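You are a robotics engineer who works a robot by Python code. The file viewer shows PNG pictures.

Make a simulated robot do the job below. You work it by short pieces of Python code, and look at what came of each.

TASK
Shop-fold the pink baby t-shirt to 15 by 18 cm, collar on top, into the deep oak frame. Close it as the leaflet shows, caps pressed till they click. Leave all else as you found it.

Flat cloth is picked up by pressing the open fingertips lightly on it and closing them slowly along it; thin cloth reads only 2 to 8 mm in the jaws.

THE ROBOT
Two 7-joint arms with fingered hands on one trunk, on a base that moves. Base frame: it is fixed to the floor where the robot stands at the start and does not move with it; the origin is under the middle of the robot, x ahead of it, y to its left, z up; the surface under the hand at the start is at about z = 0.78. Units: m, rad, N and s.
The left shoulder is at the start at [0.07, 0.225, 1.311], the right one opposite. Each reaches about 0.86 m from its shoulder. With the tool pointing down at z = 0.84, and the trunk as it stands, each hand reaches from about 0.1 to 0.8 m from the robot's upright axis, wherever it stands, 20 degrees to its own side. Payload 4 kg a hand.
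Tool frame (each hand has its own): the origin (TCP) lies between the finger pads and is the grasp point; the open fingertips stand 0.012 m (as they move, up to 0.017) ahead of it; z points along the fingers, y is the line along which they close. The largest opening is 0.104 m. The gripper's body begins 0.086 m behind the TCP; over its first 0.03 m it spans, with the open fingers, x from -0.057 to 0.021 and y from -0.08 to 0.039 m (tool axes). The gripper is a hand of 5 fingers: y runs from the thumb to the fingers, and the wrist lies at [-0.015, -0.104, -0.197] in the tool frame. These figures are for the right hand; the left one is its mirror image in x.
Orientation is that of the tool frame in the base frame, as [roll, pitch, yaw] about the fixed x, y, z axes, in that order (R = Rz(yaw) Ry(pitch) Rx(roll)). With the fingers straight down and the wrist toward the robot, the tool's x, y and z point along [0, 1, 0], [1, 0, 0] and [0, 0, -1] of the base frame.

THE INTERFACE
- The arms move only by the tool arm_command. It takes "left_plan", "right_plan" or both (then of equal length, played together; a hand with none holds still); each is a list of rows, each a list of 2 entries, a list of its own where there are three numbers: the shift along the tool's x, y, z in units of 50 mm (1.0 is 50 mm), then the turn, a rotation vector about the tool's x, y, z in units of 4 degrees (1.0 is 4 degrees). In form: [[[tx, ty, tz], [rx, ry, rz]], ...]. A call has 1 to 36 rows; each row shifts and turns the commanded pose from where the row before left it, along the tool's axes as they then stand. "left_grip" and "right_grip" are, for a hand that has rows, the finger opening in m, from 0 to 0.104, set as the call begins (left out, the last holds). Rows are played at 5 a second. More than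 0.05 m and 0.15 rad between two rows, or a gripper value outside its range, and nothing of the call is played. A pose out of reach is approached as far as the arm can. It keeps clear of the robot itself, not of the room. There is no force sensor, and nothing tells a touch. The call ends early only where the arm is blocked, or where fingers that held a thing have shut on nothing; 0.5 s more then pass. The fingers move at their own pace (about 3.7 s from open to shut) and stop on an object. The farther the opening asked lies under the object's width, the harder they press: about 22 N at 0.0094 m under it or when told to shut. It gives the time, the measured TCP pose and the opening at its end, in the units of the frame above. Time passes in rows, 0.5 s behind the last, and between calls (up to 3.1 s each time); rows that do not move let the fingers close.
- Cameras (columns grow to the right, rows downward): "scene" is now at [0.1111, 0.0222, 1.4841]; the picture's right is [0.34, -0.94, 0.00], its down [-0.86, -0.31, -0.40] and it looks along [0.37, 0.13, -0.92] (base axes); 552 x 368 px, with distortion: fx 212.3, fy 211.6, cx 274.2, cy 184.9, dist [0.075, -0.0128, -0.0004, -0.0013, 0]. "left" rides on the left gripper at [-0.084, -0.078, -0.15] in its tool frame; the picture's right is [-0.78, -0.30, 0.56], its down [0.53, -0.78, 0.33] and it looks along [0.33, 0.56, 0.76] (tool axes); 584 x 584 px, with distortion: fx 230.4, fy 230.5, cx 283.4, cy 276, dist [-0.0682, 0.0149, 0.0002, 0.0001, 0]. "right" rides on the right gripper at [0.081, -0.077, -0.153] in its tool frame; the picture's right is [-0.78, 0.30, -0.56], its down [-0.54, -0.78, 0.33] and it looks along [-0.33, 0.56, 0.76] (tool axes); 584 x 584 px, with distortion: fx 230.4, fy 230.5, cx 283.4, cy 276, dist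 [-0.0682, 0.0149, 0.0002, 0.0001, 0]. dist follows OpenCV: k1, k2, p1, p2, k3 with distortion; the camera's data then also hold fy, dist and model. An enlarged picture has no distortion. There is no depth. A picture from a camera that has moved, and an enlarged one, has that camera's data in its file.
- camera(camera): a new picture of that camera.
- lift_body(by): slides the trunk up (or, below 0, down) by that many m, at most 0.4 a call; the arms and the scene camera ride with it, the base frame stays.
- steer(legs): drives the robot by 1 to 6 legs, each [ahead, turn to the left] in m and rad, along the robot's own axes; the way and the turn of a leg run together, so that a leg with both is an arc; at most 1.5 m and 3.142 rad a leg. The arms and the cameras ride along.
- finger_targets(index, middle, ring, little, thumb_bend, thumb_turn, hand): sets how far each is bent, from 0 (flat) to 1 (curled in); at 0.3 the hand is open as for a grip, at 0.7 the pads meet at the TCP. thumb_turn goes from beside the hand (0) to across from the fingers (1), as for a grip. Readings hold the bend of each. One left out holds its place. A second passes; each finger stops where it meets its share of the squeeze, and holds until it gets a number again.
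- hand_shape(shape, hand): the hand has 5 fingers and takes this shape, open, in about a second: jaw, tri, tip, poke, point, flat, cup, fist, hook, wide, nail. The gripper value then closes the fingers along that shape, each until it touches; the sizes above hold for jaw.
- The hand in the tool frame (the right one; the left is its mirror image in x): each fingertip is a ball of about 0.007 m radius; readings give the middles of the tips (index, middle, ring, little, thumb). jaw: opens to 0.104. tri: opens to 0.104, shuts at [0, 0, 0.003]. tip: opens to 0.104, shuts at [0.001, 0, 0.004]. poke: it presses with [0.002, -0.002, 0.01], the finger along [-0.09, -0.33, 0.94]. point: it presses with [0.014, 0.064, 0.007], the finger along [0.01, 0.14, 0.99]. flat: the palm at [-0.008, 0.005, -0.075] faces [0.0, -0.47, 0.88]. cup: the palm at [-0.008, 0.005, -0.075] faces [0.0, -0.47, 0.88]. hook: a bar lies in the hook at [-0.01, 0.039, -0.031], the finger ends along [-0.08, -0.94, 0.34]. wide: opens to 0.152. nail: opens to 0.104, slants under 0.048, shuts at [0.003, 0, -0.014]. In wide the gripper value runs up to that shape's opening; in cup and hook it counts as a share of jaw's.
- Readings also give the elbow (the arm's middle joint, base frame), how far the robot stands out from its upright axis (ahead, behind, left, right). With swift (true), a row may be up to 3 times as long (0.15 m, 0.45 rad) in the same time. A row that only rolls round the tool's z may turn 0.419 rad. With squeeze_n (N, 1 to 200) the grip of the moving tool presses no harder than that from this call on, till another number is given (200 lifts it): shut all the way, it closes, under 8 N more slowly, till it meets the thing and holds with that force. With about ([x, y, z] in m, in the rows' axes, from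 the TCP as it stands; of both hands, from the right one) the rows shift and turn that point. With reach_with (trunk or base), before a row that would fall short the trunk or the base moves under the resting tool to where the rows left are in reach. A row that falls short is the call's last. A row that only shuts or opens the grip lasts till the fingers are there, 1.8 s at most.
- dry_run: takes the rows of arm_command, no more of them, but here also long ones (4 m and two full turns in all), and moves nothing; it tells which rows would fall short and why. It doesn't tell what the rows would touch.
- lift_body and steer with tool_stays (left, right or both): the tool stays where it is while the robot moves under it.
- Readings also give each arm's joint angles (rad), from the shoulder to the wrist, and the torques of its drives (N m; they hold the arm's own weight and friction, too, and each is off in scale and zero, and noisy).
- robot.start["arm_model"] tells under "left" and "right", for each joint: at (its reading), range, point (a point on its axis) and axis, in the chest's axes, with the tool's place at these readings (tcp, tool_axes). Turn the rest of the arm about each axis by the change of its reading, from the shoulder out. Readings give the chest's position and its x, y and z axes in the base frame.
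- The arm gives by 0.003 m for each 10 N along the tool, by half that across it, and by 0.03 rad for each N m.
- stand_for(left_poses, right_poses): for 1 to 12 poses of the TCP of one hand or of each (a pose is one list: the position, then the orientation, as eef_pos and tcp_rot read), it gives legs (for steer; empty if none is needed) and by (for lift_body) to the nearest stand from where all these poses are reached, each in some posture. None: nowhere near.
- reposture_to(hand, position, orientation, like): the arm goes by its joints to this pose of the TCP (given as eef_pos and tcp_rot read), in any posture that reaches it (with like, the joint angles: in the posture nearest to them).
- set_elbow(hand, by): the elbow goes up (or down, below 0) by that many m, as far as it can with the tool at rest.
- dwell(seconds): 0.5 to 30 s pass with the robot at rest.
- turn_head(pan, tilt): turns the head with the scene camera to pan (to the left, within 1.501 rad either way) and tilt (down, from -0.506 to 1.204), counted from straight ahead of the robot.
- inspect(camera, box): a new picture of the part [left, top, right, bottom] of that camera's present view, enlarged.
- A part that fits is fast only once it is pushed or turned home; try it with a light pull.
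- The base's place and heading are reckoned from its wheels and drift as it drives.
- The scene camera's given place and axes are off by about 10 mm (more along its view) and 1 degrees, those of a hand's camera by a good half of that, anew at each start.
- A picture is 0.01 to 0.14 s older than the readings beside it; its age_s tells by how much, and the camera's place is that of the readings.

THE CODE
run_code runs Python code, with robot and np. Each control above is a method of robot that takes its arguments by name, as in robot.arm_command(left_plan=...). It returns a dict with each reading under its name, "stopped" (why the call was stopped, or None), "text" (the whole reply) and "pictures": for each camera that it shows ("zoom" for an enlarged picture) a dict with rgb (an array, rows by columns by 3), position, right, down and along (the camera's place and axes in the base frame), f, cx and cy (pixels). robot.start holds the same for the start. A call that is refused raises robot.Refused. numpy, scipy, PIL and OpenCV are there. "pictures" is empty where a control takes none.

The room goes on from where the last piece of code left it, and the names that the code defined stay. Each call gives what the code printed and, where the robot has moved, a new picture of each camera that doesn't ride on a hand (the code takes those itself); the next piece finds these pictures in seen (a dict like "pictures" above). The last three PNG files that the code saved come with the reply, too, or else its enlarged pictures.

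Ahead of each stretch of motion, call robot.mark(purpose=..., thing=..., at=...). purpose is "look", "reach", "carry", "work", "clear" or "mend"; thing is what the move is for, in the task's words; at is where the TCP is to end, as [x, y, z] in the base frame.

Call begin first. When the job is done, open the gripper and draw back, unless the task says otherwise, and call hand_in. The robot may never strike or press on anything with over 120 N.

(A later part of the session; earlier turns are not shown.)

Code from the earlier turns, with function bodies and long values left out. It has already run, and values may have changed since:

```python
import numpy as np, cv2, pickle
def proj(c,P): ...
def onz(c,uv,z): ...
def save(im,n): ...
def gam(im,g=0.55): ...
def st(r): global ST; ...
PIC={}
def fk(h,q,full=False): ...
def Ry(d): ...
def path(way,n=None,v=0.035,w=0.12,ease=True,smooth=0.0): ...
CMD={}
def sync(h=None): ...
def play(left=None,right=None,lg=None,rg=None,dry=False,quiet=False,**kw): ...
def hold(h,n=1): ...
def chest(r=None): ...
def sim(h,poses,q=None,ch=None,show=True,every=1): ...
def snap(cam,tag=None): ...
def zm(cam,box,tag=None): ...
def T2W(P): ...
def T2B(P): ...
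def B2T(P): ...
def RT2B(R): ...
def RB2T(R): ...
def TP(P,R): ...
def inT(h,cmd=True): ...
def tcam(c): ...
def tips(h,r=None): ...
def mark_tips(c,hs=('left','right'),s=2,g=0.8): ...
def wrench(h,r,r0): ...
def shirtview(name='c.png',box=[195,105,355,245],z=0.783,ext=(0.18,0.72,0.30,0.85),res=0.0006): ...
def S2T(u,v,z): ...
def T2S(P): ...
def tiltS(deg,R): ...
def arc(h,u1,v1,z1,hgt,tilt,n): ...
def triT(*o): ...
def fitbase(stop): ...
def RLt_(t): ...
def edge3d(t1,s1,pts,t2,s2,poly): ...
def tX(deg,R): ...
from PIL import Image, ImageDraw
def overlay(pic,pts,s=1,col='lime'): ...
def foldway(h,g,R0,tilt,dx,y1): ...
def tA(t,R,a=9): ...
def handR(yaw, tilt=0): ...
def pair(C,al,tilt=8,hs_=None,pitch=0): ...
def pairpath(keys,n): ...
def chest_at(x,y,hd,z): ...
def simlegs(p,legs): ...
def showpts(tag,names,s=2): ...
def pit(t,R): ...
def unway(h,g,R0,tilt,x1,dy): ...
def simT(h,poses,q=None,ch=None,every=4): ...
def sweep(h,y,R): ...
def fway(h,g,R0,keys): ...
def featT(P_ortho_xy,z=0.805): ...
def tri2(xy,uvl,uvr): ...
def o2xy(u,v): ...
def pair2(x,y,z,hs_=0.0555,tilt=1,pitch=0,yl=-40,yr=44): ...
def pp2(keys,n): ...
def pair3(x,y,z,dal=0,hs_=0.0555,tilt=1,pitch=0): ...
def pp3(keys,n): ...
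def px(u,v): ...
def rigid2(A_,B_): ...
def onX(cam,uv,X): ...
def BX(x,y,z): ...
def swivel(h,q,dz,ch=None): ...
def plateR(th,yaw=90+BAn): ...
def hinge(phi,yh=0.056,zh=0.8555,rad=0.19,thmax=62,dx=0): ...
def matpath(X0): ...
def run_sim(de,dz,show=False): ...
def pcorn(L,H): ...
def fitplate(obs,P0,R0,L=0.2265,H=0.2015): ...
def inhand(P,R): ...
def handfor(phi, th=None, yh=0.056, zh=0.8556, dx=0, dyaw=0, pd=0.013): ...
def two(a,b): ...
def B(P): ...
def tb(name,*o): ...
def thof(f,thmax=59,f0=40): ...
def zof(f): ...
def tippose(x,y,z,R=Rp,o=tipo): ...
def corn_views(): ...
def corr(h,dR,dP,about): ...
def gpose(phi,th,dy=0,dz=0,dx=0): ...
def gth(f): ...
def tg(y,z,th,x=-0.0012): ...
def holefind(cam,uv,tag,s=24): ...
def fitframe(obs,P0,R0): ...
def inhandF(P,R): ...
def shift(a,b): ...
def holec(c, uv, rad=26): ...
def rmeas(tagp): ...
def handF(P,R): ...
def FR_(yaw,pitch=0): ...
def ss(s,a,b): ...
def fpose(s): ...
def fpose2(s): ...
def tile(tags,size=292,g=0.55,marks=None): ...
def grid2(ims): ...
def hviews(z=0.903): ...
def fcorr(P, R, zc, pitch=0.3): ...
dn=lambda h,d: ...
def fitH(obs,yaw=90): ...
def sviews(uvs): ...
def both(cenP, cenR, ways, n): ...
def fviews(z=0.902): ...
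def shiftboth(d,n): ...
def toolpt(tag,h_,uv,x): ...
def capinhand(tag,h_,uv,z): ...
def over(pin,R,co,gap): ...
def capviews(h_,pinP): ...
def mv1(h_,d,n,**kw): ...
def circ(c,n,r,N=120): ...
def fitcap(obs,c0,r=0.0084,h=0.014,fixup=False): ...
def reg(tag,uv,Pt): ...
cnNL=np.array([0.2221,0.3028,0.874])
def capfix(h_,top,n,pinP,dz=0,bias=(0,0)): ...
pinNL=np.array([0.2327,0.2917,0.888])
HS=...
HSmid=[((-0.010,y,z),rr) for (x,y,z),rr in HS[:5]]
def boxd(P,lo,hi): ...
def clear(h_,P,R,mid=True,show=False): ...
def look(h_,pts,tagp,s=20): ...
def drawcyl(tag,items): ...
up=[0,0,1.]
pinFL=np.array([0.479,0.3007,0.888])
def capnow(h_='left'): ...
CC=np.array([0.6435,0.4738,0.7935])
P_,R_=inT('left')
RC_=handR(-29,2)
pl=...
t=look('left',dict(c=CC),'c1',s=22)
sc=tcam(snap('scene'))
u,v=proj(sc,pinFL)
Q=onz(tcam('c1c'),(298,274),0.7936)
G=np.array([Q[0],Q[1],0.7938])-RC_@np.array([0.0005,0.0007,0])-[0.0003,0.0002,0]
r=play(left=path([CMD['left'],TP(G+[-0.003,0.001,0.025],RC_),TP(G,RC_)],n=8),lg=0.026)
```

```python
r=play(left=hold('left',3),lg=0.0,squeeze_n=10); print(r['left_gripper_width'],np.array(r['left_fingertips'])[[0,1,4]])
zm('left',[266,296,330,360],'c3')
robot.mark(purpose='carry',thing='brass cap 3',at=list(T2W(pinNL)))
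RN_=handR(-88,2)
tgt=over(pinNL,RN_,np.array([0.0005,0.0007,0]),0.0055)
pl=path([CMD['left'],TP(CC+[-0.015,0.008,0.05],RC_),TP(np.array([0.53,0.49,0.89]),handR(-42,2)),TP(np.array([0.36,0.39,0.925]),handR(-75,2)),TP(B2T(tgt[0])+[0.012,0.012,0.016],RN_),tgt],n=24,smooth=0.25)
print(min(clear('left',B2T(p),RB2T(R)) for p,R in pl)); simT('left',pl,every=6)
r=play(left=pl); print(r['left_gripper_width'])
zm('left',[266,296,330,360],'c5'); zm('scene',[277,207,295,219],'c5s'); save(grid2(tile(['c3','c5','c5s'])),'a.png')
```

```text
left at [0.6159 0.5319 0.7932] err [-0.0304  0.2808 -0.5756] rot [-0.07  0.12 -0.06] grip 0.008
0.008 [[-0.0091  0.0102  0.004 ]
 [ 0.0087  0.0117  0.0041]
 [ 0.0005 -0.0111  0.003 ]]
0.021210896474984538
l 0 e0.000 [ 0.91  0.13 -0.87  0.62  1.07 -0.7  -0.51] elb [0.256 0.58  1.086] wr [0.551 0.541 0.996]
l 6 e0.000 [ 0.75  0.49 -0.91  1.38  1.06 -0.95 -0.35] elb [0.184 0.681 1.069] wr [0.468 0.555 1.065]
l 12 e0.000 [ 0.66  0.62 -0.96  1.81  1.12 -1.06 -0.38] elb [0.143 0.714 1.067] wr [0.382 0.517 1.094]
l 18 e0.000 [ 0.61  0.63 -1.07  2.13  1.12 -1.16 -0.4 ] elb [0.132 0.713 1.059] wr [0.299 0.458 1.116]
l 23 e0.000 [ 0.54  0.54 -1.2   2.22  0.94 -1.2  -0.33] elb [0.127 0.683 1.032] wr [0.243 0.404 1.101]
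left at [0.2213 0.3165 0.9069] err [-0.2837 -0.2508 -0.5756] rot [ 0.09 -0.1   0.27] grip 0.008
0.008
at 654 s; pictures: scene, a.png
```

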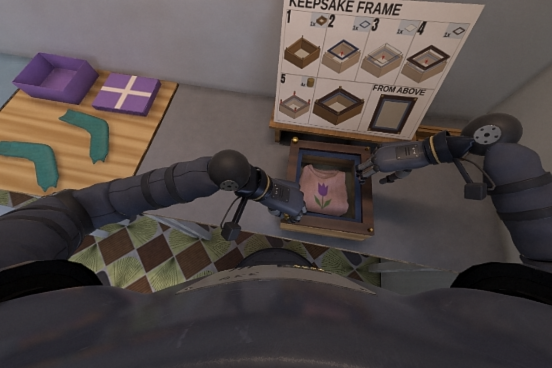

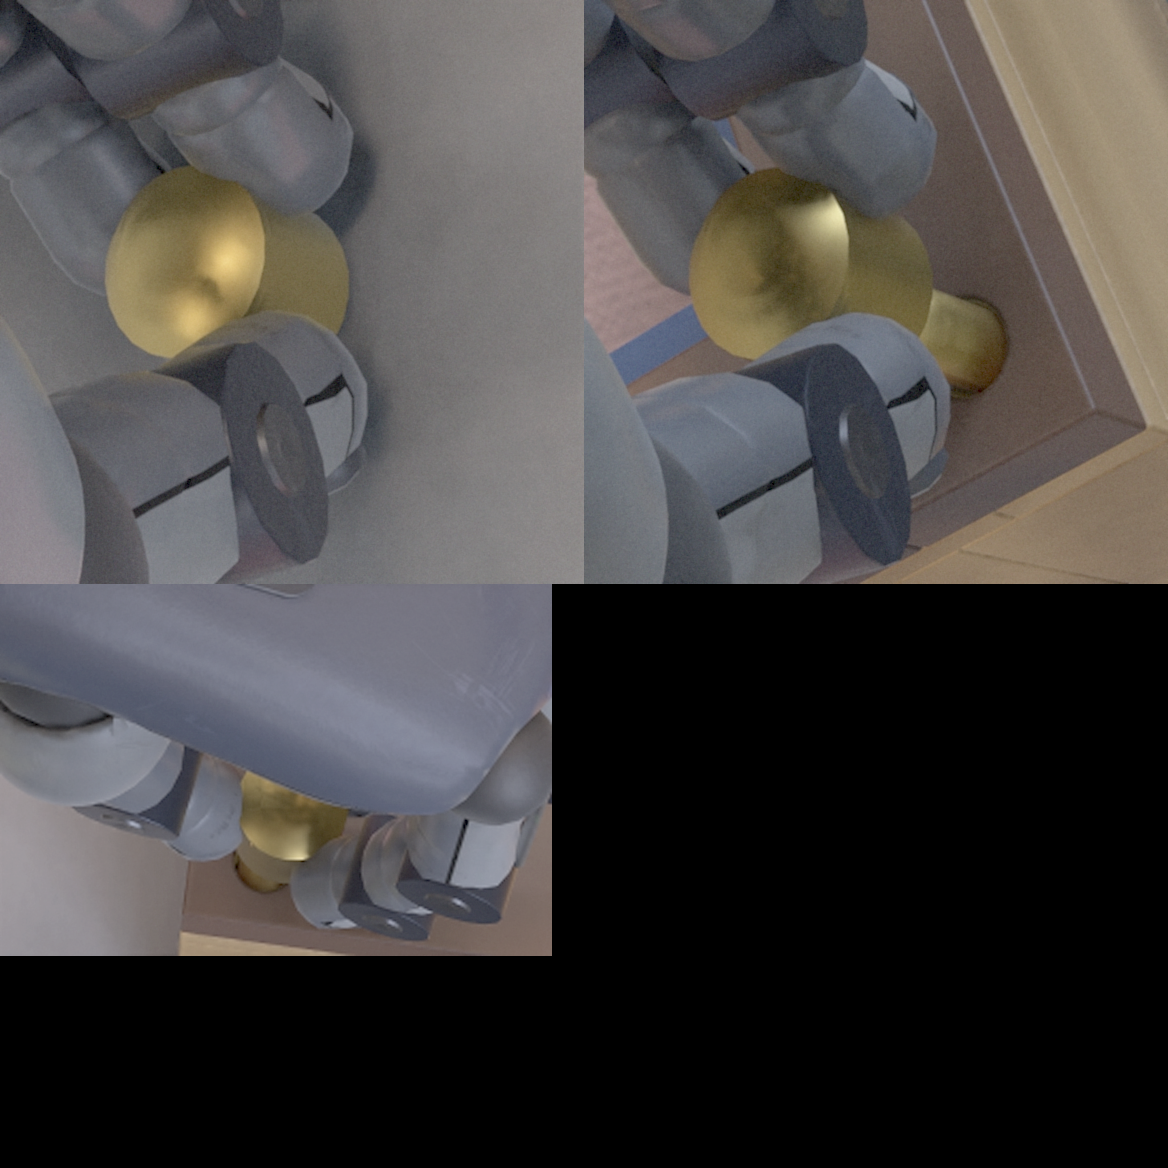

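```python
import inspect
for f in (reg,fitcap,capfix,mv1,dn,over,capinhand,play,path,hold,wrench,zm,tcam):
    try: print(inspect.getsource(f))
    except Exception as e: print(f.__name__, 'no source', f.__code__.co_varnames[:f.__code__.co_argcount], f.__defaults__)
print(inT('left',True)); print(inT('left',False))
```

```text
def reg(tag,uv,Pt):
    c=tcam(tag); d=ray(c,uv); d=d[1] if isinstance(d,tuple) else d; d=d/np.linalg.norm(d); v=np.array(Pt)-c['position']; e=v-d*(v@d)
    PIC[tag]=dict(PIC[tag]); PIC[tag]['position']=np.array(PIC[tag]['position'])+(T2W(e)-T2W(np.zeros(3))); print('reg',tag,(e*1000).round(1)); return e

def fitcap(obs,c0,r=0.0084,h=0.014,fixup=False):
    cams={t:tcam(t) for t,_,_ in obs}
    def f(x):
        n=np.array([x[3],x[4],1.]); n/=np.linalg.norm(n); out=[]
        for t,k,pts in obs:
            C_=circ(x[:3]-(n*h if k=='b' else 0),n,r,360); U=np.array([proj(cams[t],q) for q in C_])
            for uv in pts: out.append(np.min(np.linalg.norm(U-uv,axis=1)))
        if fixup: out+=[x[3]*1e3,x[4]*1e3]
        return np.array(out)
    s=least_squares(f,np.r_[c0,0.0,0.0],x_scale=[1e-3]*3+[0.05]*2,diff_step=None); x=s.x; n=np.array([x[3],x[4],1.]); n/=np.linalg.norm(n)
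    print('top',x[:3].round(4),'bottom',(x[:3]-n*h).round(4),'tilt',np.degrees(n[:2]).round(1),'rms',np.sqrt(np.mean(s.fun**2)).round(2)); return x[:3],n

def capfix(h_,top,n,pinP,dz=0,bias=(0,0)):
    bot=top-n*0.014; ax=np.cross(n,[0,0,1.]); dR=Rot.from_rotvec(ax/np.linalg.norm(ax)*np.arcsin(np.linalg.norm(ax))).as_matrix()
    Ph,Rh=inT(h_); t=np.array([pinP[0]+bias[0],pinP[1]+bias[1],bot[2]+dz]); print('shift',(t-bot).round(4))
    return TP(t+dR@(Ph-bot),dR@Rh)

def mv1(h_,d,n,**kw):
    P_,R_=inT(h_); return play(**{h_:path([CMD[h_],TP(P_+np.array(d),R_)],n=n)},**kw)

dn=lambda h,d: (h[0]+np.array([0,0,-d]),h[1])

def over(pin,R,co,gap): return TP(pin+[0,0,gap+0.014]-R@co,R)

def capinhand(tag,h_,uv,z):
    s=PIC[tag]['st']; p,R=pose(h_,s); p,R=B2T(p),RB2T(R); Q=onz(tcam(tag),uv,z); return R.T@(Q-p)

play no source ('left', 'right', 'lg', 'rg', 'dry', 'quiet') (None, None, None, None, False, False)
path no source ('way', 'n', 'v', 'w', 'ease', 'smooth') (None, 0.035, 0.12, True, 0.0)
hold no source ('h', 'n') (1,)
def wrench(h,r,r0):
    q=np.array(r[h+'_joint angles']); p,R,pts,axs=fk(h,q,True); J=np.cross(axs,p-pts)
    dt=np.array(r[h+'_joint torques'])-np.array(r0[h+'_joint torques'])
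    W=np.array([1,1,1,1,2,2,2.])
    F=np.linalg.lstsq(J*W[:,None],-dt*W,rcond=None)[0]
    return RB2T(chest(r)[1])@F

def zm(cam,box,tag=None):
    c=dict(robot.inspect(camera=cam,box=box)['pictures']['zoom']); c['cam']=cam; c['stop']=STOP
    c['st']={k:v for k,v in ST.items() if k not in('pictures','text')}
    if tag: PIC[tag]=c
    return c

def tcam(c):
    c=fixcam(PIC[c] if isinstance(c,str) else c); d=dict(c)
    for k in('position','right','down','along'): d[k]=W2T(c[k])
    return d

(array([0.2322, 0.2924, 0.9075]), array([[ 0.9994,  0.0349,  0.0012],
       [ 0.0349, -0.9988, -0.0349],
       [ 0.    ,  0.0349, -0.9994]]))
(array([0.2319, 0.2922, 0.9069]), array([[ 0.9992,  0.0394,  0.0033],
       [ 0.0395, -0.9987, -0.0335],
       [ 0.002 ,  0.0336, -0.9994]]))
at 654 s; pictures: none, as the robot has not moved
```

```python
print(cnNL,pinNL)
reg('c5',(508,408),cnNL); reg('c5s',(184,325),cnNL)
obs=[('c5','t',[(195,167),(240,185),(260,220),(265,255),(255,300),(165,359),(122,330),(106,275),(118,220),(150,180)]),('c5','b',[(320,220),(342,252),(349,290),(340,335)]),('c5s','t',[(245,190),(240,225),(258,262),(295,277),(335,255),(347,226)])]
ct,cn_=fitcap(obs,np.array([0.2327,0.29,0.907]))
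h=capfix('left',ct,cn_,pinNL,dz=-0.0025)
print(proj(tcam('c5'),pinNL),proj(tcam('c5'),pinNL-[0,0,0.014]),proj(tcam('c5s'),pinNL),proj(tcam('c5s'),pinNL-[0,0,0.014]))
```

```text
[0.2221 0.3028 0.874 ] [0.2327 0.2917 0.888 ]
reg c5 [0.6 0.4 0.1]
reg c5s [-0.3  0.7 -0.1]
top [0.2334 0.289  0.9065] bottom [0.2333 0.2893 0.8925] tilt [ 0.2 -1.3] rms 2.65
shift [-0.0006  0.0024 -0.0025]
[307.0098 321.6984] [379.1389 346.5746] [267.1677 250.7189] [263.4053 273.1572]
at 654 s; pictures: none, as the robot has not moved
```

```python
robot.mark(purpose='carry',thing='cap onto near-left pin',at=[float(v) for v in T2W(h[0])])
r=play(left=path([CMD['left'],h],n=3)); r0=r
zm('left',[266,296,330,360],'c6'); zm('scene',[277,207,295,219],'c6s')
save([gam(PIC['c6']['rgb'],0.55),gam(PIC['c6s']['rgb'],0.55)]) if False else None
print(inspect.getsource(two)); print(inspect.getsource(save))
```

```text
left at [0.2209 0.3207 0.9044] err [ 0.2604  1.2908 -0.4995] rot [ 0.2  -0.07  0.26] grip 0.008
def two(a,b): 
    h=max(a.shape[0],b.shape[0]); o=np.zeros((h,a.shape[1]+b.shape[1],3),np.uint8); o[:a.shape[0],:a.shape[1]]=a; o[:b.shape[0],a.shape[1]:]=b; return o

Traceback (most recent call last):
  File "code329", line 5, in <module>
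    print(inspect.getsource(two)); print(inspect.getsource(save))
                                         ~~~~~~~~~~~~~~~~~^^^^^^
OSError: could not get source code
at 655 s; pictures: scene, 1340_zoom.png, 1341_zoom.png
```

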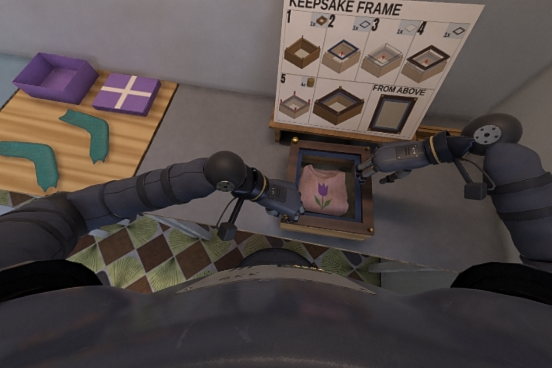

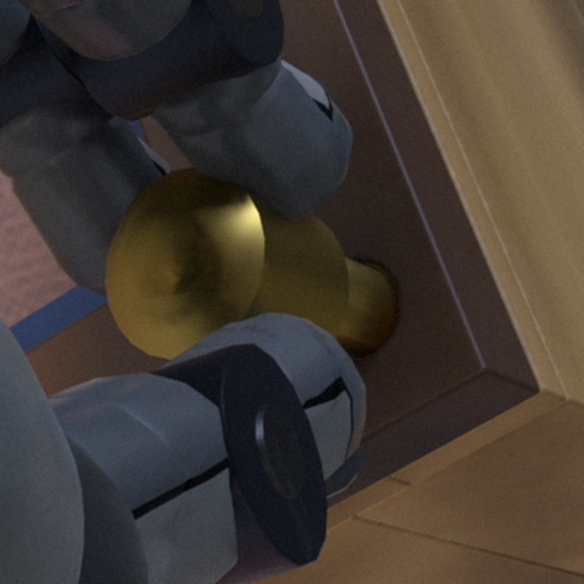

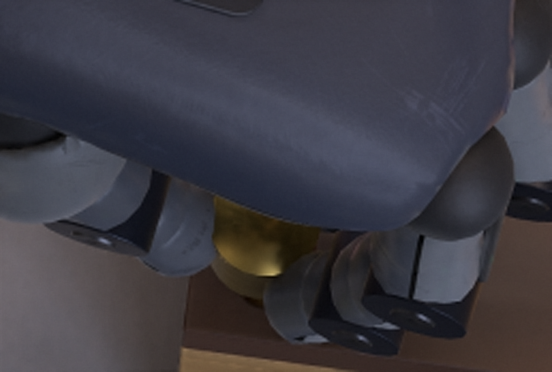

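```python
reg('c6',(487,368),cnNL); reg('c6s',(184,326),cnNL)
obs=[('c6','t',[(195,167),(240,185),(260,220),(265,255),(255,300),(165,359),(122,330),(106,275),(118,220),(150,180)]),('c6','b',[(320,220),(342,252),(349,290),(340,335)]),('c6s','t',[(215,200),(215,235),(235,266),(265,276),(290,270)])]
ct,cn_=fitcap(obs,np.array([0.2327,0.2917,0.904]))
h=capfix('left',ct,cn_,pinNL,dz=-0.0025)
Z=[0,0,1]
a=drawcyl('c6',[(ct,cn_,0.0084,'red'),(ct-cn_*0.014,cn_,0.0084,'red'),(pinNL,Z,0.004,'cyan'),(pinNL-[0,0,0.014],Z,0.004,'cyan')])
b=drawcyl('c6s',[(ct,cn_,0.0084,'red'),(ct-cn_*0.014,cn_,0.0084,'red'),(pinNL,Z,0.004,'cyan'),(pinNL-[0,0,0.014],Z,0.004,'cyan')])
Image.fromarray(two(a,b)).save('o.png')
```

```text
reg c6 [0.9 0.4 0.2]
reg c6s [-0.   0.6  0. ]
top [0.2334 0.2932 0.9045] bottom [0.2336 0.2933 0.8905] tilt [-0.5 -0.4] rms 2.88
shift [-0.0009 -0.0016 -0.0025]
at 655 s; pictures: o.png
```

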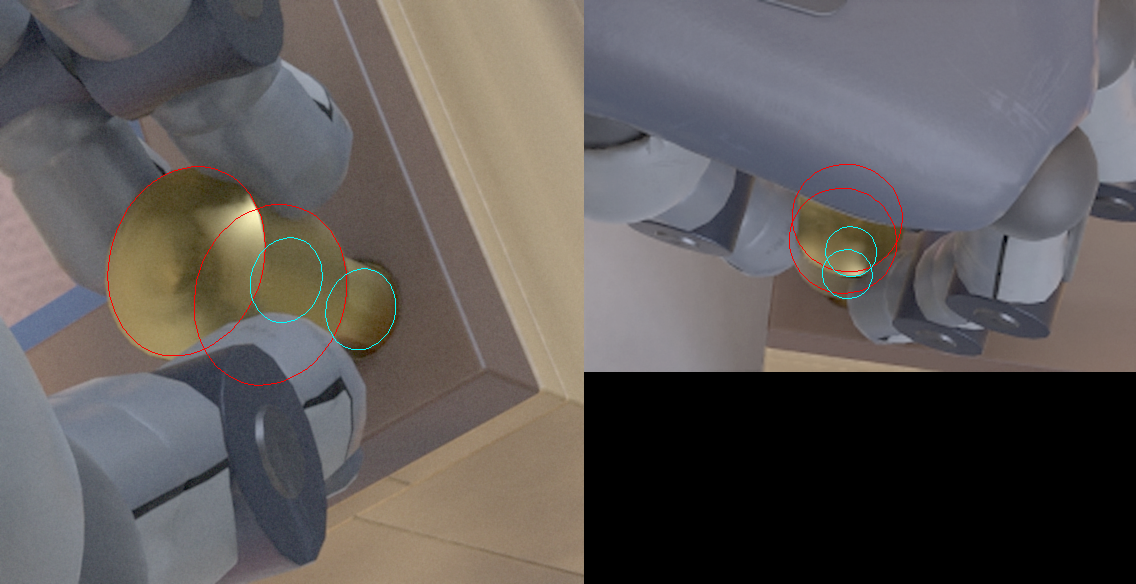

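```python
Pm,Rm=inT('left',False); Pc,Rc=inT('left',True); print(Pm,Pc,inT('left')[0])
tgt=TP(Pc+np.array([-0.0007,-0.0010,-0.0015]),Rc)
r=play(left=path([CMD['left'],tgt],n=3)); r0=r
print(inT('left',False)[0]-Pm)
zm('left',[266,296,330,360],'c7'); zm('scene',[277,207,295,219],'c7s')
```

```text
[0.2318 0.2964 0.9044] [0.2315 0.2951 0.9049] [0.2315 0.2951 0.9049]
left at [0.2204 0.3192 0.9031] err [ 0.3715  0.8475 -0.2995] rot [ 0.2  -0.07  0.15] grip 0.008
[-0.0006 -0.0015 -0.0013]
at 656 s; pictures: scene, 1344_zoom.png, 1345_zoom.png
```

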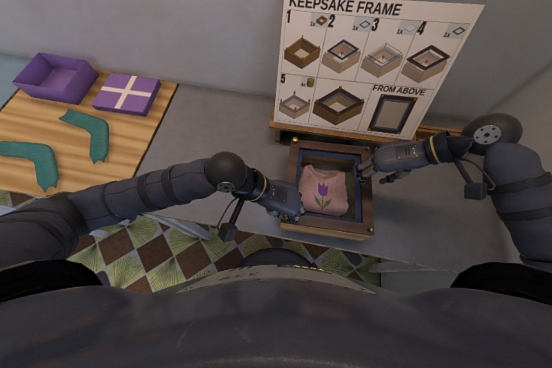

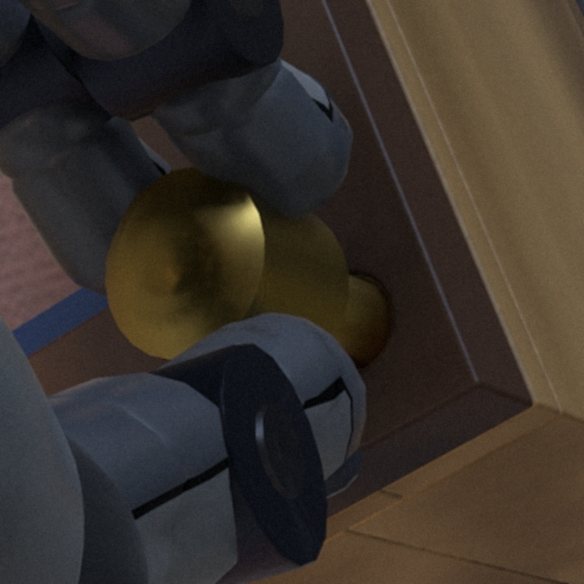

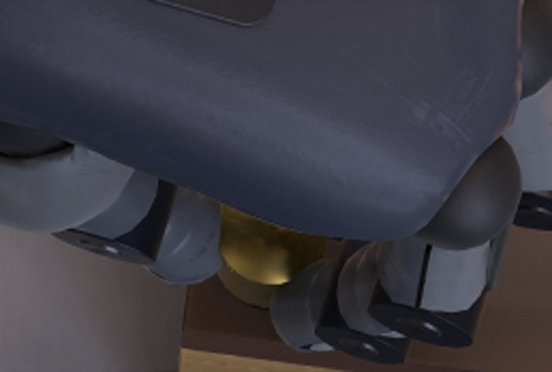

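```python
robot.mark(purpose='work',thing='cap onto near-left pin',at=[float(v) for v in T2W(inT('left')[0]+np.array([0,0,-0.013]))])
r=mv1('left',[0,0,-0.006],4); print(wrench('left',r,r0).round(1), inT('left',False)[0])
zm('left',[266,296,330,360],'c8');
```

```text
left at [0.2202 0.3189 0.897 ] err [ 0.1715  0.5475 -0.3995] rot [ 0.2  -0.07  0.15] grip 0.0084
[-0.2 -1.3 -0.5] [0.231  0.2946 0.897 ]
at 657 s; pictures: scene, 1348_zoom.png
```

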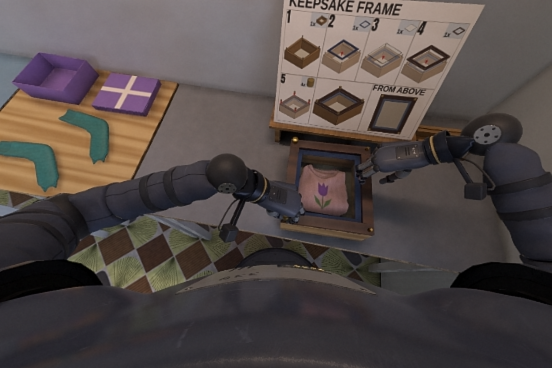

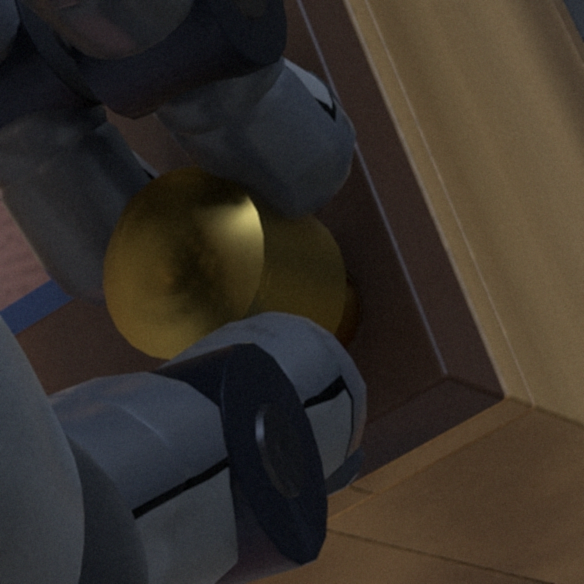

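```python
r=mv1('left',[0,0,-0.007],4); print(wrench('left',r,r0).round(1), inT('left',False)[0])
zm('left',[266,296,330,360],'c9');
```

```text
left at [0.2201 0.3186 0.8904] err [0.0715 0.2475 0.0005] rot [ 0.2  -0.07  0.15] grip 0.0076
[ 0.1 -1.2  0.6] [0.2309 0.2944 0.8904]
at 658 s; pictures: scene, 1351_zoom.png
```

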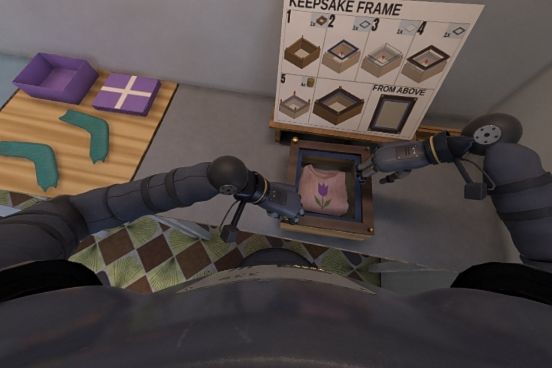

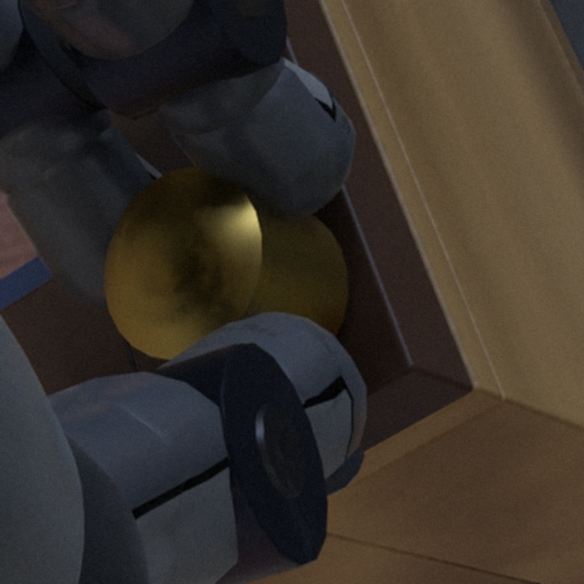

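```python
Pc,Rc=inT('left')
r=play(left=hold('left',3),lg=0.02)
RL0=handR(-88,0)
r=play(left=path([CMD['left'],TP(np.array([Pc[0]+0.0005,Pc[1]-0.001,0.909]),RL0)],n=4))
r=play(left=hold('left',4),lg=0.003); r0=r
print(tips('left').round(4) if callable(tips) else tips)
zm('left',[256,290,336,370],'c10');
```

```text
left at [0.2203 0.3186 0.89  ] err [ 0.2715  0.2475 -0.3995] rot [ 0.2  -0.07  0.15] grip 0.0204
left at [0.2209 0.3184 0.9092] err [0.287  1.0006 0.2   ] rot [0.08 0.12 0.26] grip 0.0204
left at [0.2209 0.3185 0.9089] err [ 0.287   1.1006 -0.1   ] rot [0.08 0.12 0.15] grip 0.0054
[[0.2142 0.3109 0.9051]
 [0.2309 0.311  0.9059]
 [0.2448 0.3283 0.9643]
 [0.2569 0.3307 0.9698]
 [0.2192 0.3289 0.9061]]
at 663 s; pictures: scene, 1356_zoom.png
```

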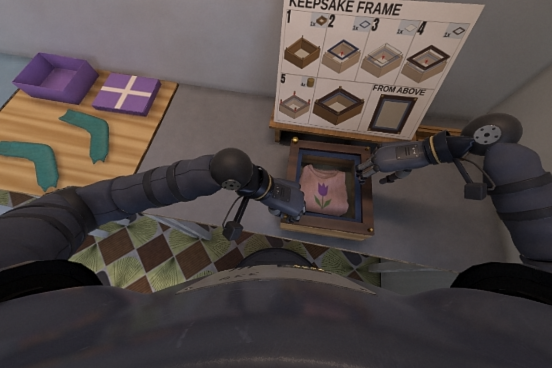

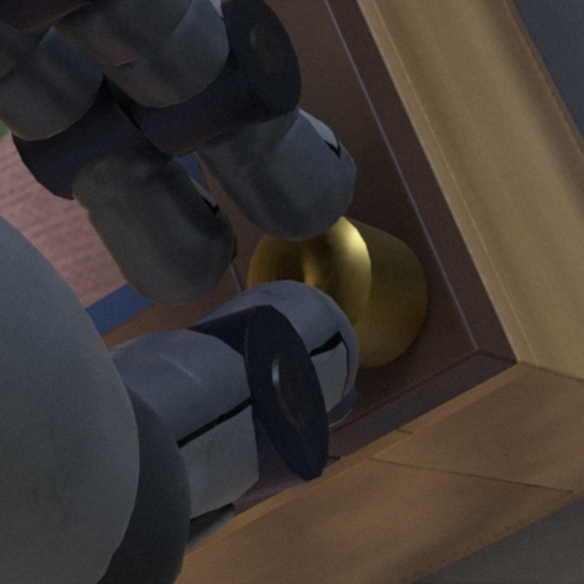

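```python
robot.mark(purpose='work',thing='press near-left cap till it clicks',at=[float(v) for v in T2W(np.array([0.2318,0.2932,0.89]))])
r=mv1('left',[0.0005,-0.0003,-0.016],5); print(wrench('left',r,r0).round(1), inT('left',False)[0])
F=wrench('left',r,r0)
if np.hypot(F[0],F[1])<6:
    r=mv1('left',[0,0,-0.018],5); print(wrench('left',r,r0).round(1), inT('left',False)[0])
zm('left',[256,290,336,370],'c11');
```

```text
left at [0.2222 0.3158 0.9005] err [ 1.0629 -1.3437  7.5   ] rot [-0.34 -0.33  0.15] grip 0.0066
[ 0.4 -0.6 17. ] [0.2327 0.2914 0.9005]
STOPPED stopped in row 5 (left hand): the arm was blocked; the commanded pose is now the measured one
time_s: 665.9
left_eef_pos: [0.2241, 0.3155, 0.901]
left_tcp_rot: [3.126, -0.019, 0.122]
left_gripper_width: 0.0056
left_shape: tri
left_bend: [0.71, 0.7, 0.99, 1.0, 0.68, 1.0]
left_fingertips: [[-0.008, 0.0058, 0.0028], [0.0082, 0.0071, 0.0023], [0.0252, -0.006, -0.0613], [0.0364, -0.0067, -0.0665], [-0.0005, -0.0083, 0.002]]
left_joint angles: [0.565, 0.525, -1.244, 2.211, 0.899, -1.187, -0.305]
left_joint torques: [6.44, 0.6, 2.29, 2.71, 0.18, 0.82, -0.13]
left_elbow: [0.089, 0.696, 1.033]
right_eef_pos: [0.3741, 0.1192, 0.9164]
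right_tcp_rot: [3.089, 0.005, -3.016]
right_gripper_width: 0.0
left at [0.2241 0.3155 0.901 ] err [0. 0. 0.] rot [0. 0. 0.] grip 0.0056
[-0.4  4.4  8.4] [0.2346 0.2909 0.901 ]
at 666 s; pictures: scene, 1360_zoom.png
```

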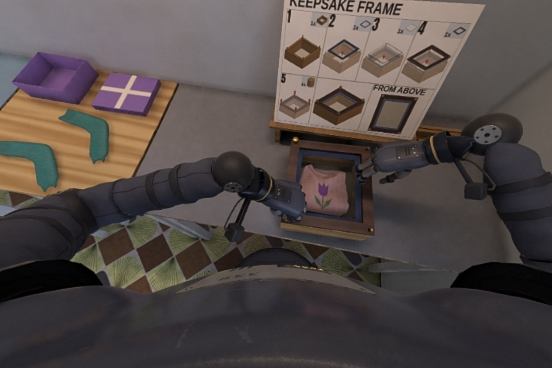

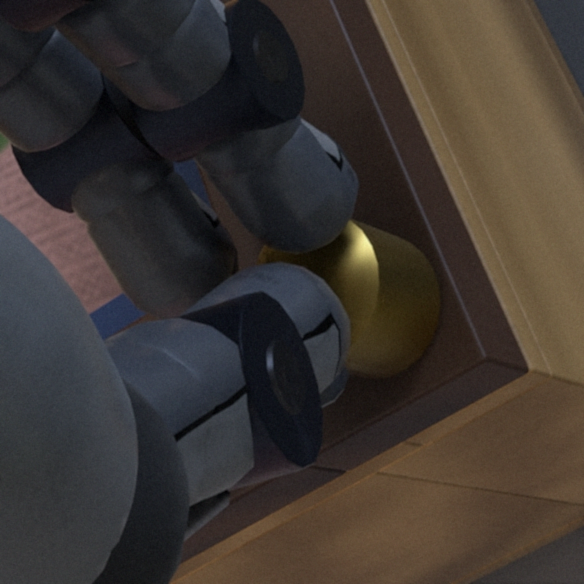

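```python
robot.mark(purpose='work',thing='check near-left cap with a light pull',at=[float(v) for v in T2W(np.array([0.231,0.294,0.8915]))])
sync()
r=play(left=path([CMD['left'],TP(np.array([0.2315,0.2935,0.906]),RL0)],n=3),lg=0.022)
r=play(left=hold('left',2))
r=play(left=path([CMD['left'],TP(np.array([0.2310,0.2938,0.8912]),RN_)],n=4))
r=play(left=hold('left',6),lg=0.0,squeeze_n=8); r0=r
zm('left',[266,296,330,360],'c12');
r=mv1('left',[0,0,0.003],3); print(wrench('left',r,r0).round(1), inT('left',False)[0])
zm('left',[266,296,330,360],'c13');
```

```text
left at [0.2212 0.3162 0.9032] err [ 0.3862 -1.6066 -2.8   ] rot [0.07 0.18 0.04] grip 0.0218
left at [0.2212 0.3162 0.9031] err [ 0.3862 -1.6066 -2.9   ] rot [0.06 0.3  0.04] grip 0.022
left at [0.2207 0.3166 0.8886] err [ 0.4103 -1.4623 -2.6   ] rot [0.07 0.01 0.04] grip 0.022
left at [0.2207 0.317  0.8881] err [ 0.4103 -1.0623 -3.1   ] rot [0.07 0.01 0.04] grip 0.0076
left at [0.2208 0.3175 0.8891] err [ 0.5103 -0.5623 -5.1   ] rot [0.06 0.12 0.04] grip 0.0076
[ 0.1 -3.  -7. ] [0.2315 0.2932 0.8891]
at 672 s; pictures: scene, 1366_zoom.png, 1368_zoom.png
```

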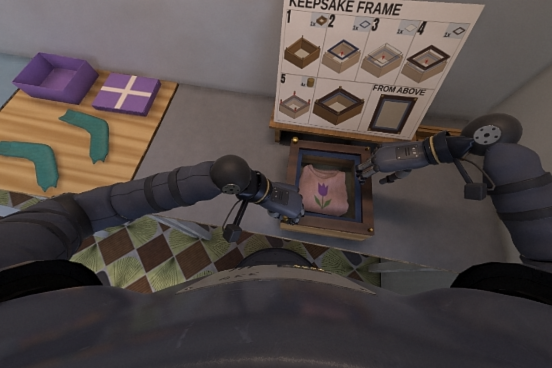

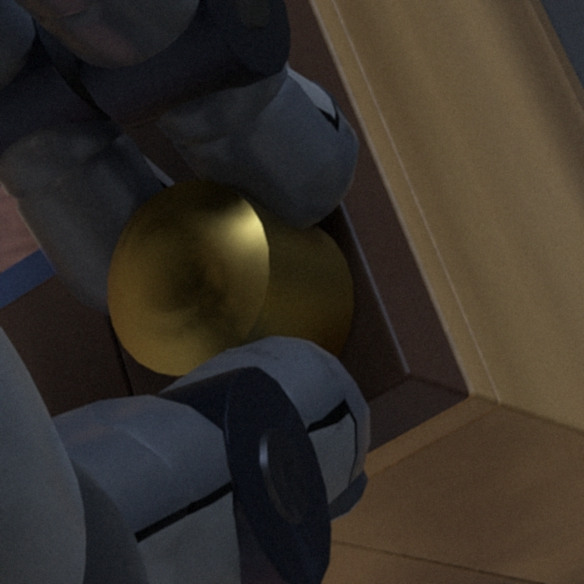

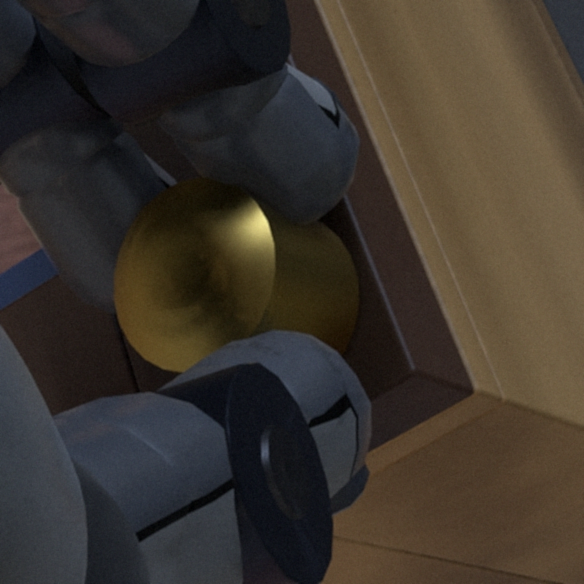

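```python
PL=np.array([0.215,0.36,0.95])
robot.mark(purpose='clear',thing='near-left cap',at=[float(v) for v in T2W(PL)])
r=play(left=hold('left',2),lg=0.028)
Pc,Rc=inT('left')
r=play(left=path([CMD['left'],TP(Pc+[0,0,0.025],Rc),TP(PL,Rc)],n=7,smooth=0.3))
sync()
snap('right','R0'); snap('left','L0')
Image.fromarray(two(gam(PIC['R0']['rgb'],0.6),gam(PIC['L0']['rgb'],0.6))).save('o.png')
```

```text
left at [0.2202 0.3168 0.8913] err [-0.0897 -1.2623 -2.9   ] rot [0.02 0.   0.04] grip 0.0258
left at [0.1989 0.3815 0.9472] err [ 0.2675 -1.1332 -2.8   ] rot [0.02 0.   0.04] grip 0.0258
at 675 s; pictures: scene, o.png
```

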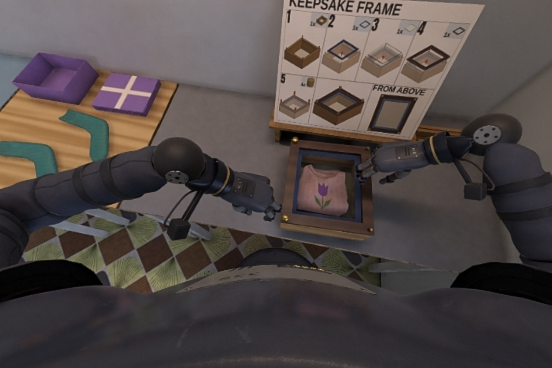

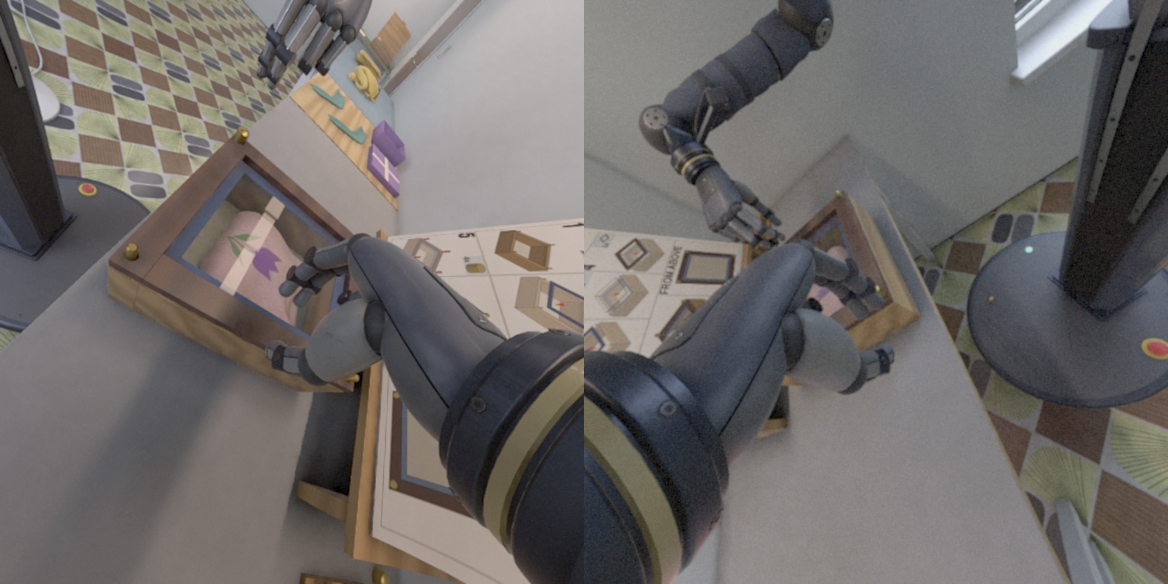

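```python
zm('left',[396,286,420,310],'A0'); zm('right',[350,544,410,584],'D0'); zm('left',[370,210,584,424],'A1')
print(ST.keys())
print(chest())
```

```text
dict_keys(['stopped', 'text', 'time_s', 'left_eef_pos', 'left_tcp_rot', 'left_gripper_width', 'left_shape', 'left_bend', 'left_fingertips', 'left_joint angles', 'left_joint torques', 'left_elbow', 'right_eef_pos', 'right_tcp_rot', 'right_gripper_width', 'right_shape', 'right_bend', 'right_fingertips', 'right_joint angles', 'right_joint torques', 'right_elbow', "left joints allow a turn about the tool's z of", 'trunk travel left (down, up)', 'robot x, y, heading', 'stands out', 'chest position', 'chest axes', 'head pan, tilt', 'pictures'])
(array([-0.0399,  0.2743,  1.2794]), array([[ 0.9664, -0.257 ,  0.0002],
       [ 0.257 ,  0.9664, -0.0001],
       [-0.0001,  0.0001,  1.    ]]))
at 675 s; pictures: 1375_zoom.png, 1376_zoom.png, 1377_zoom.png
```

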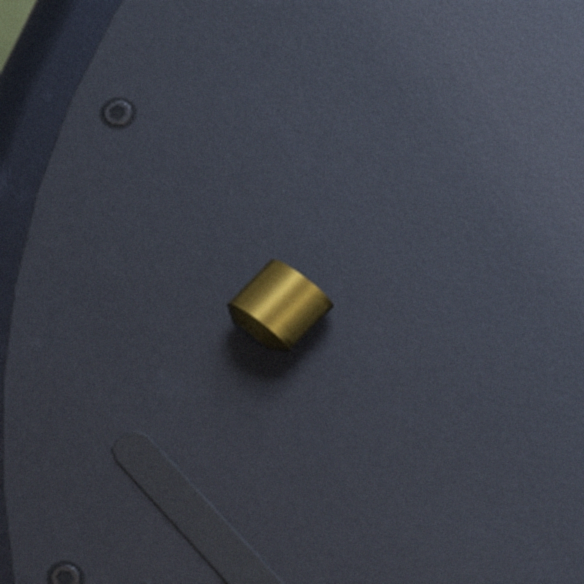

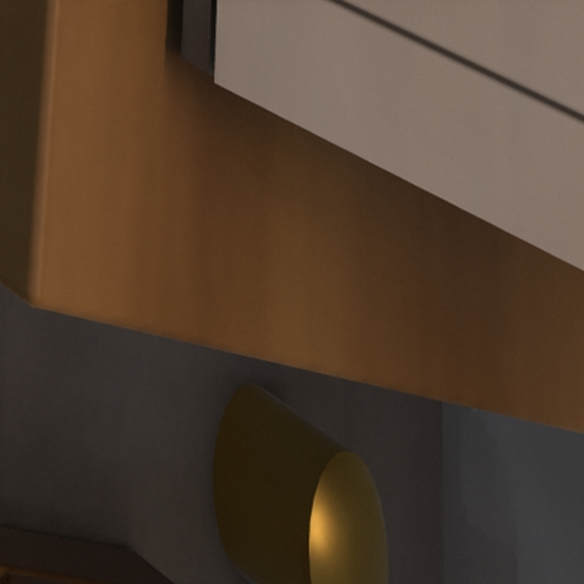

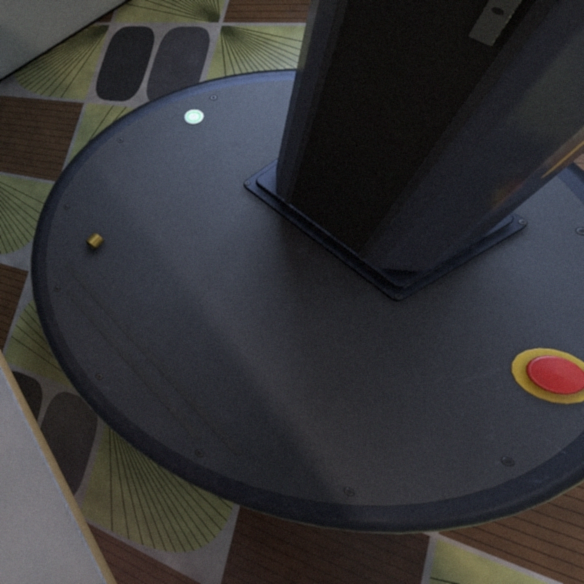

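```python
for t in ('x1','x3','A0'):
    c=tcam(t); print(t,c['position'].round(3),c['f'])
try:
    print(triT(('x1',1,(300,298)),('x3',1,(320,293)),('A0',1,(281,305))))
except Exception as e: print(e)
for z in (0.2,0.25,0.3,0.35): print(z,onz(tcam('A0'),(281,305),z).round(3))
rim=[(33,270),(50,345),(100,425),(200,495),(300,522),(400,532),(500,520),(570,490),(60,175),(120,115),(200,82),(290,70)]
for z in (0.15,0.2,0.25,0.3,0.35):
    Q=np.array([onz(tcam('A1'),uv,z) for uv in rim])[:,:2]
    A_=np.c_[2*Q,np.ones(len(Q))]; s=np.linalg.lstsq(A_,(Q**2).sum(1),rcond=None)[0]; rr=np.sqrt(s[2]+s[0]**2+s[1]**2)
    print(z,s[:2].round(3),rr.round(3),np.std(np.linalg.norm(Q-s[:2],axis=1)).round(4))
print(ST['robot x, y, heading'],ST['stands out'],B2T(np.array([*ST['robot x, y, heading'][:2],0])))
```

```text
x1 [0.139 0.357 1.043] 3100.7
x3 [0.14  0.356 1.042] 3100.7
A0 [0.134 0.429 1.099] 3202.9
(array([0.111 , 0.1518, 0.2378]), [0.0007, 0.0008, 0.0001])
0.2 [0.11 0.14 0.2 ]
0.25 [0.111 0.156 0.25 ]
0.3 [0.113 0.172 0.3  ]
0.35 [0.114 0.188 0.35 ]
0.15 [-0.048  0.257] 0.296 0.0032
0.2 [-0.038  0.266] 0.28 0.003
0.25 [-0.029  0.276] 0.265 0.0028
0.3 [-0.019  0.285] 0.249 0.0027
0.35 [-0.01   0.294] 0.233 0.0025
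[-0.0409, 0.2781, 0.264] [0.42, 0.27, 0.52, 0.54] [-0.0327  0.2765  0.    ]
at 675 s; pictures: none, as the robot has not moved
```

```python
print(HS); print(HSmid)
capD=np.array([0.6975,-0.0945,0.78])
res=[]
for yaw in range(30,131,5):
  for tl in range(-20,31,5):
    for pt in range(0,46,5):
      # pitch about pinch axis (tool y): lean wrist toward tool +x
      R=handR(yaw,tl)@Ry(-pt)
      P=capD+[0,0,0.0135]
      res.append((clear('right',P,R,True),yaw,tl,pt))
res=np.array(res)
for pt in range(0,46,5):
    m=res[res[:,3]==pt]; m=m[np.argsort(-m[:,0])][:4]; print(pt,m[:,:3].round(3).tolist())
print(handR(90,0)@Ry(-20))
```

```text
[((0.007, 0.021, 0.004), 0.008), ((0.007, 0.027, -0.012), 0.011), ((0.007, 0.038, -0.032), 0.012), ((0.007, 0.039, -0.052), 0.011), ((0.008, 0.039, -0.073), 0.013), ((-0.028, 0.036, -0.075), 0.012), ((-0.027, 0.025, -0.035), 0.012), ((-0.025, 0.002, -0.035), 0.011), ((-0.046, 0.03, -0.082), 0.012), ((-0.042, 0.018, -0.045), 0.011), ((-0.038, -0.002, -0.045), 0.01), ((0, -0.022, 0.003), 0.008), ((0, -0.033, -0.02), 0.012), ((0, -0.04, -0.05), 0.017), ((0, -0.04, -0.085), 0.025), ((-0.015, -0.05, -0.145), 0.042), ((-0.015, -0.078, -0.172), 0.045), ((-0.015, -0.104, -0.197), 0.047), ((0.085, -0.085, -0.165), 0.032), ((0.04, -0.095, -0.18), 0.018), ((-0.04, 0.018, -0.09), 0.018), ((-0.04, -0.01, -0.11), 0.02), ((-0.018, 0.018, -0.09), 0.018), ((-0.018, -0.01, -0.11), 0.02), ((0.004, 0.018, -0.09), 0.018), ((0.004, -0.01, -0.11), 0.02)]
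[((-0.01, 0.021, 0.004), 0.008), ((-0.01, 0.027, -0.012), 0.011), ((-0.01, 0.038, -0.032), 0.012), ((-0.01, 0.039, -0.052), 0.011), ((-0.01, 0.039, -0.073), 0.013)]
0 [[-0.007, 60.0, 25.0], [-0.007, 55.0, 25.0], [-0.007, 55.0, 20.0], [-0.008, 70.0, 30.0]]
5 [[-0.004, 60.0, 20.0], [-0.004, 65.0, 20.0], [-0.005, 75.0, 25.0], [-0.005, 70.0, 20.0]]
10 [[-0.001, 80.0, 20.0], [-0.001, 85.0, 25.0], [-0.002, 95.0, 15.0], [-0.002, 75.0, 20.0]]
15 [[0.003, 100.0, 15.0], [0.003, 100.0, 20.0], [0.003, 90.0, 20.0], [0.003, 95.0, 20.0]]
20 [[0.007, 100.0, 20.0], [0.005, 105.0, 15.0], [0.005, 105.0, 20.0], [0.004, 100.0, 15.0]]
25 [[0.008, 110.0, 15.0], [0.006, 105.0, 15.0], [0.005, 105.0, 20.0], [0.005, 110.0, 10.0]]
30 [[0.01, 115.0, 15.0], [0.009, 115.0, 10.0], [0.009, 110.0, 15.0], [0.007, 110.0, 10.0]]
35 [[0.013, 120.0, 10.0], [0.01, 125.0, 5.0], [0.01, 115.0, 10.0], [0.008, 120.0, 5.0]]
40 [[0.012, 125.0, 5.0], [0.011, 120.0, 5.0], [0.009, 130.0, 0.0], [0.009, 125.0, 0.0]]
45 [[0.008, 125.0, -5.0], [0.007, 130.0, 0.0], [0.006, 125.0, 0.0], [0.006, 120.0, 0.0]]
[[-0.9397  0.      0.342 ]
 [ 0.      1.     -0.    ]
 [-0.342   0.     -0.9397]]
at 675 s; pictures: none, as the robot has not moved
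```

```python
c=tcam('A0')
a=onz(c,(260,328),0.2415); b=onz(c,(303,283),0.2415); print(a,b,np.linalg.norm(b-a),np.degrees(np.arctan2(*(b-a)[[1,0]])))
c=tcam('A1')
for uv in [(245,183),(398,298),(527,223),(193,117),(556,375)]: print(uv,onz(c,uv,0.235).round(3))
cp,cR=chest()
for h_ in ('left','right'):
    q=np.array(ST[h_+'_joint angles']); pts=fk(h_,q,True)[2]@cR.T+cp
    print(h_,q,[B2T(p).round(3).tolist() for p in pts])
    print([ (j['range']) for j in robot.start['arm_model'][h_]['joints']] if 'joints' in robot.start['arm_model'][h_] else robot.start['arm_model'][h_])
zm('left',[402,292,414,304],'A2');
```

```text
[0.1181 0.1558 0.2415] [0.1042 0.1505 0.2415] 0.014861114638903944 -159.21897240980172
(245, 183) [-0.074  0.169  0.235]
(398, 298) [-0.106  0.348  0.235]
(527, 223) [-0.235  0.326  0.235]
(193, 117) [-0.082  0.057  0.235]
(556, 375) [-0.155  0.452  0.235]
left [ 0.588  0.785 -1.127  2.402  1.114 -1.168 -0.353] [[0.01, 0.437, 1.28], [-0.002, 0.506, 1.28], [0.024, 0.582, 1.221], [0.101, 0.748, 1.079], [0.152, 0.661, 1.091], [0.226, 0.47, 1.141], [0.227, 0.436, 1.098]]
{'at': [-0.21031, 0.94038, 0.41609, 2.31361, 0.9149, -1.48091, 0.38135], 'range': [[-1.15192, 2.96706], [-0.40143, 2.56563], [-2.56563, 2.56563], [0.03491, 2.51327], [-2.86234, 2.86234], [-2.00713, 2.00713], [-3.00197, 3.00197]], 'point': [[0.0699, 0.1547, 0.0001], [0.0699, 0.2247, 0.0001], [0.0577, 0.3047, -0.0569], [0.0485, 0.4961, -0.1875], [0.1383, 0.4744, -0.1462], [0.3053, 0.3962, -0.0441], [0.3384, 0.3963, -0.088]], 'axis': [[0.0, -1.0, -0.0002], [0.978, 0.0, -0.2087], [0.1231, -0.8079, 0.5764], [0.241, -0.5391, -0.807], [-0.7923, 0.371, -0.4844], [-0.2972, -0.928, -0.2246], [-0.6019, -0.0005, 0.7986]], 'slides': [False, False, False, False, False, False, False], 'tcp': [0.4098, 0.3813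, -0.2413], 'tool_axes': [[-0.0001, 1.0, 0.0006], [1.0, 0.0001, 0.0001], [0.0001, 0.0006, -1.0]]}
right [-0.099  0.794  0.005  2.047  1.431 -1.463 -1.056] [[0.064, 0.132, 1.279], [0.076, 0.063, 1.279], [0.081, -0.008, 1.21], [0.113, -0.169, 1.047], [0.207, -0.133, 1.057], [0.386, -0.033, 1.107], [0.385, 0.003, 1.065]]
{'at': [0.1775, -0.12793, -0.90443, 2.18794, -0.47456, -1.93749, 0.6449], 'range': [[-1.15192, 2.96706], [-0.40143, 2.56563], [-2.56563, 2.56563], [0.03491, 2.51327], [-2.86234, 2.86234], [-2.00713, 2.00713], [-3.00197, 3.00197]], 'point': [[0.0699, -0.1553, 0.0], [0.0699, -0.2253, 0.0], [0.0872, -0.2126, -0.0966], [0.1395, -0.1675, -0.318], [0.1869, -0.1007, -0.2586], [0.2671, 0.0178, -0.1037], [0.3002, 0.0177, -0.1476]], 'axis': [[0.0, -1.0, -0.0002], [-0.9843, 0.0, -0.1766], [0.1752, 0.1279, -0.9762], [0.7876, -0.6132, 0.061], [0.3804, 0.5617, 0.7347], [0.4791, -0.7992, 0.363], [0.6021, -0.0017, -0.7984]], 'slides': [False, False, False, False, False, False, False], 'tcp': [0.3716, 0.0324, -0.3009], 'tool_axes': [[0.0011, 1.0, -0.0013], [1.0, -0.0011, 0.0003], [0.0003, -0.0013, -1.0]]}
at 675 s; pictures: 1378_zoom.png
```

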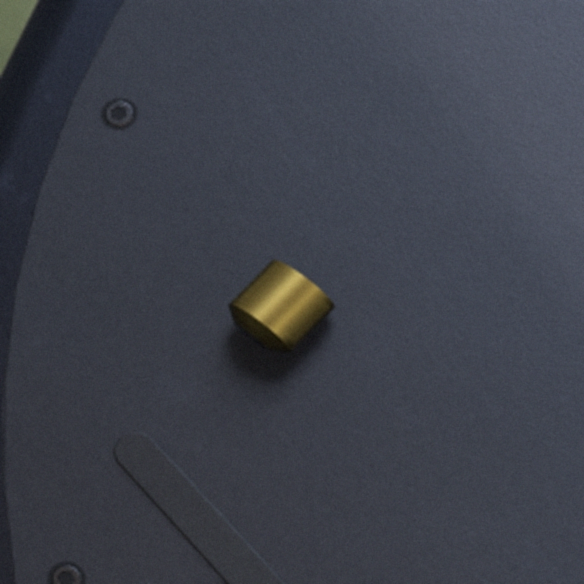

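```python
def crop(tag,c,s,out=500,g=0.5):
    im=Image.fromarray(gam(PIC[tag]['rgb'],g)); return np.array(im.crop((c[0]-s,c[1]-s,c[0]+s,c[1]+s)).resize((out,out),Image.BICUBIC))
Image.fromarray(two(two(crop('A0',(281,305),70),crop('x1',(300,298),70)),crop('x3',(320,293),70))).save('o.png')
```

```text
at 675 s; pictures: o.png
```

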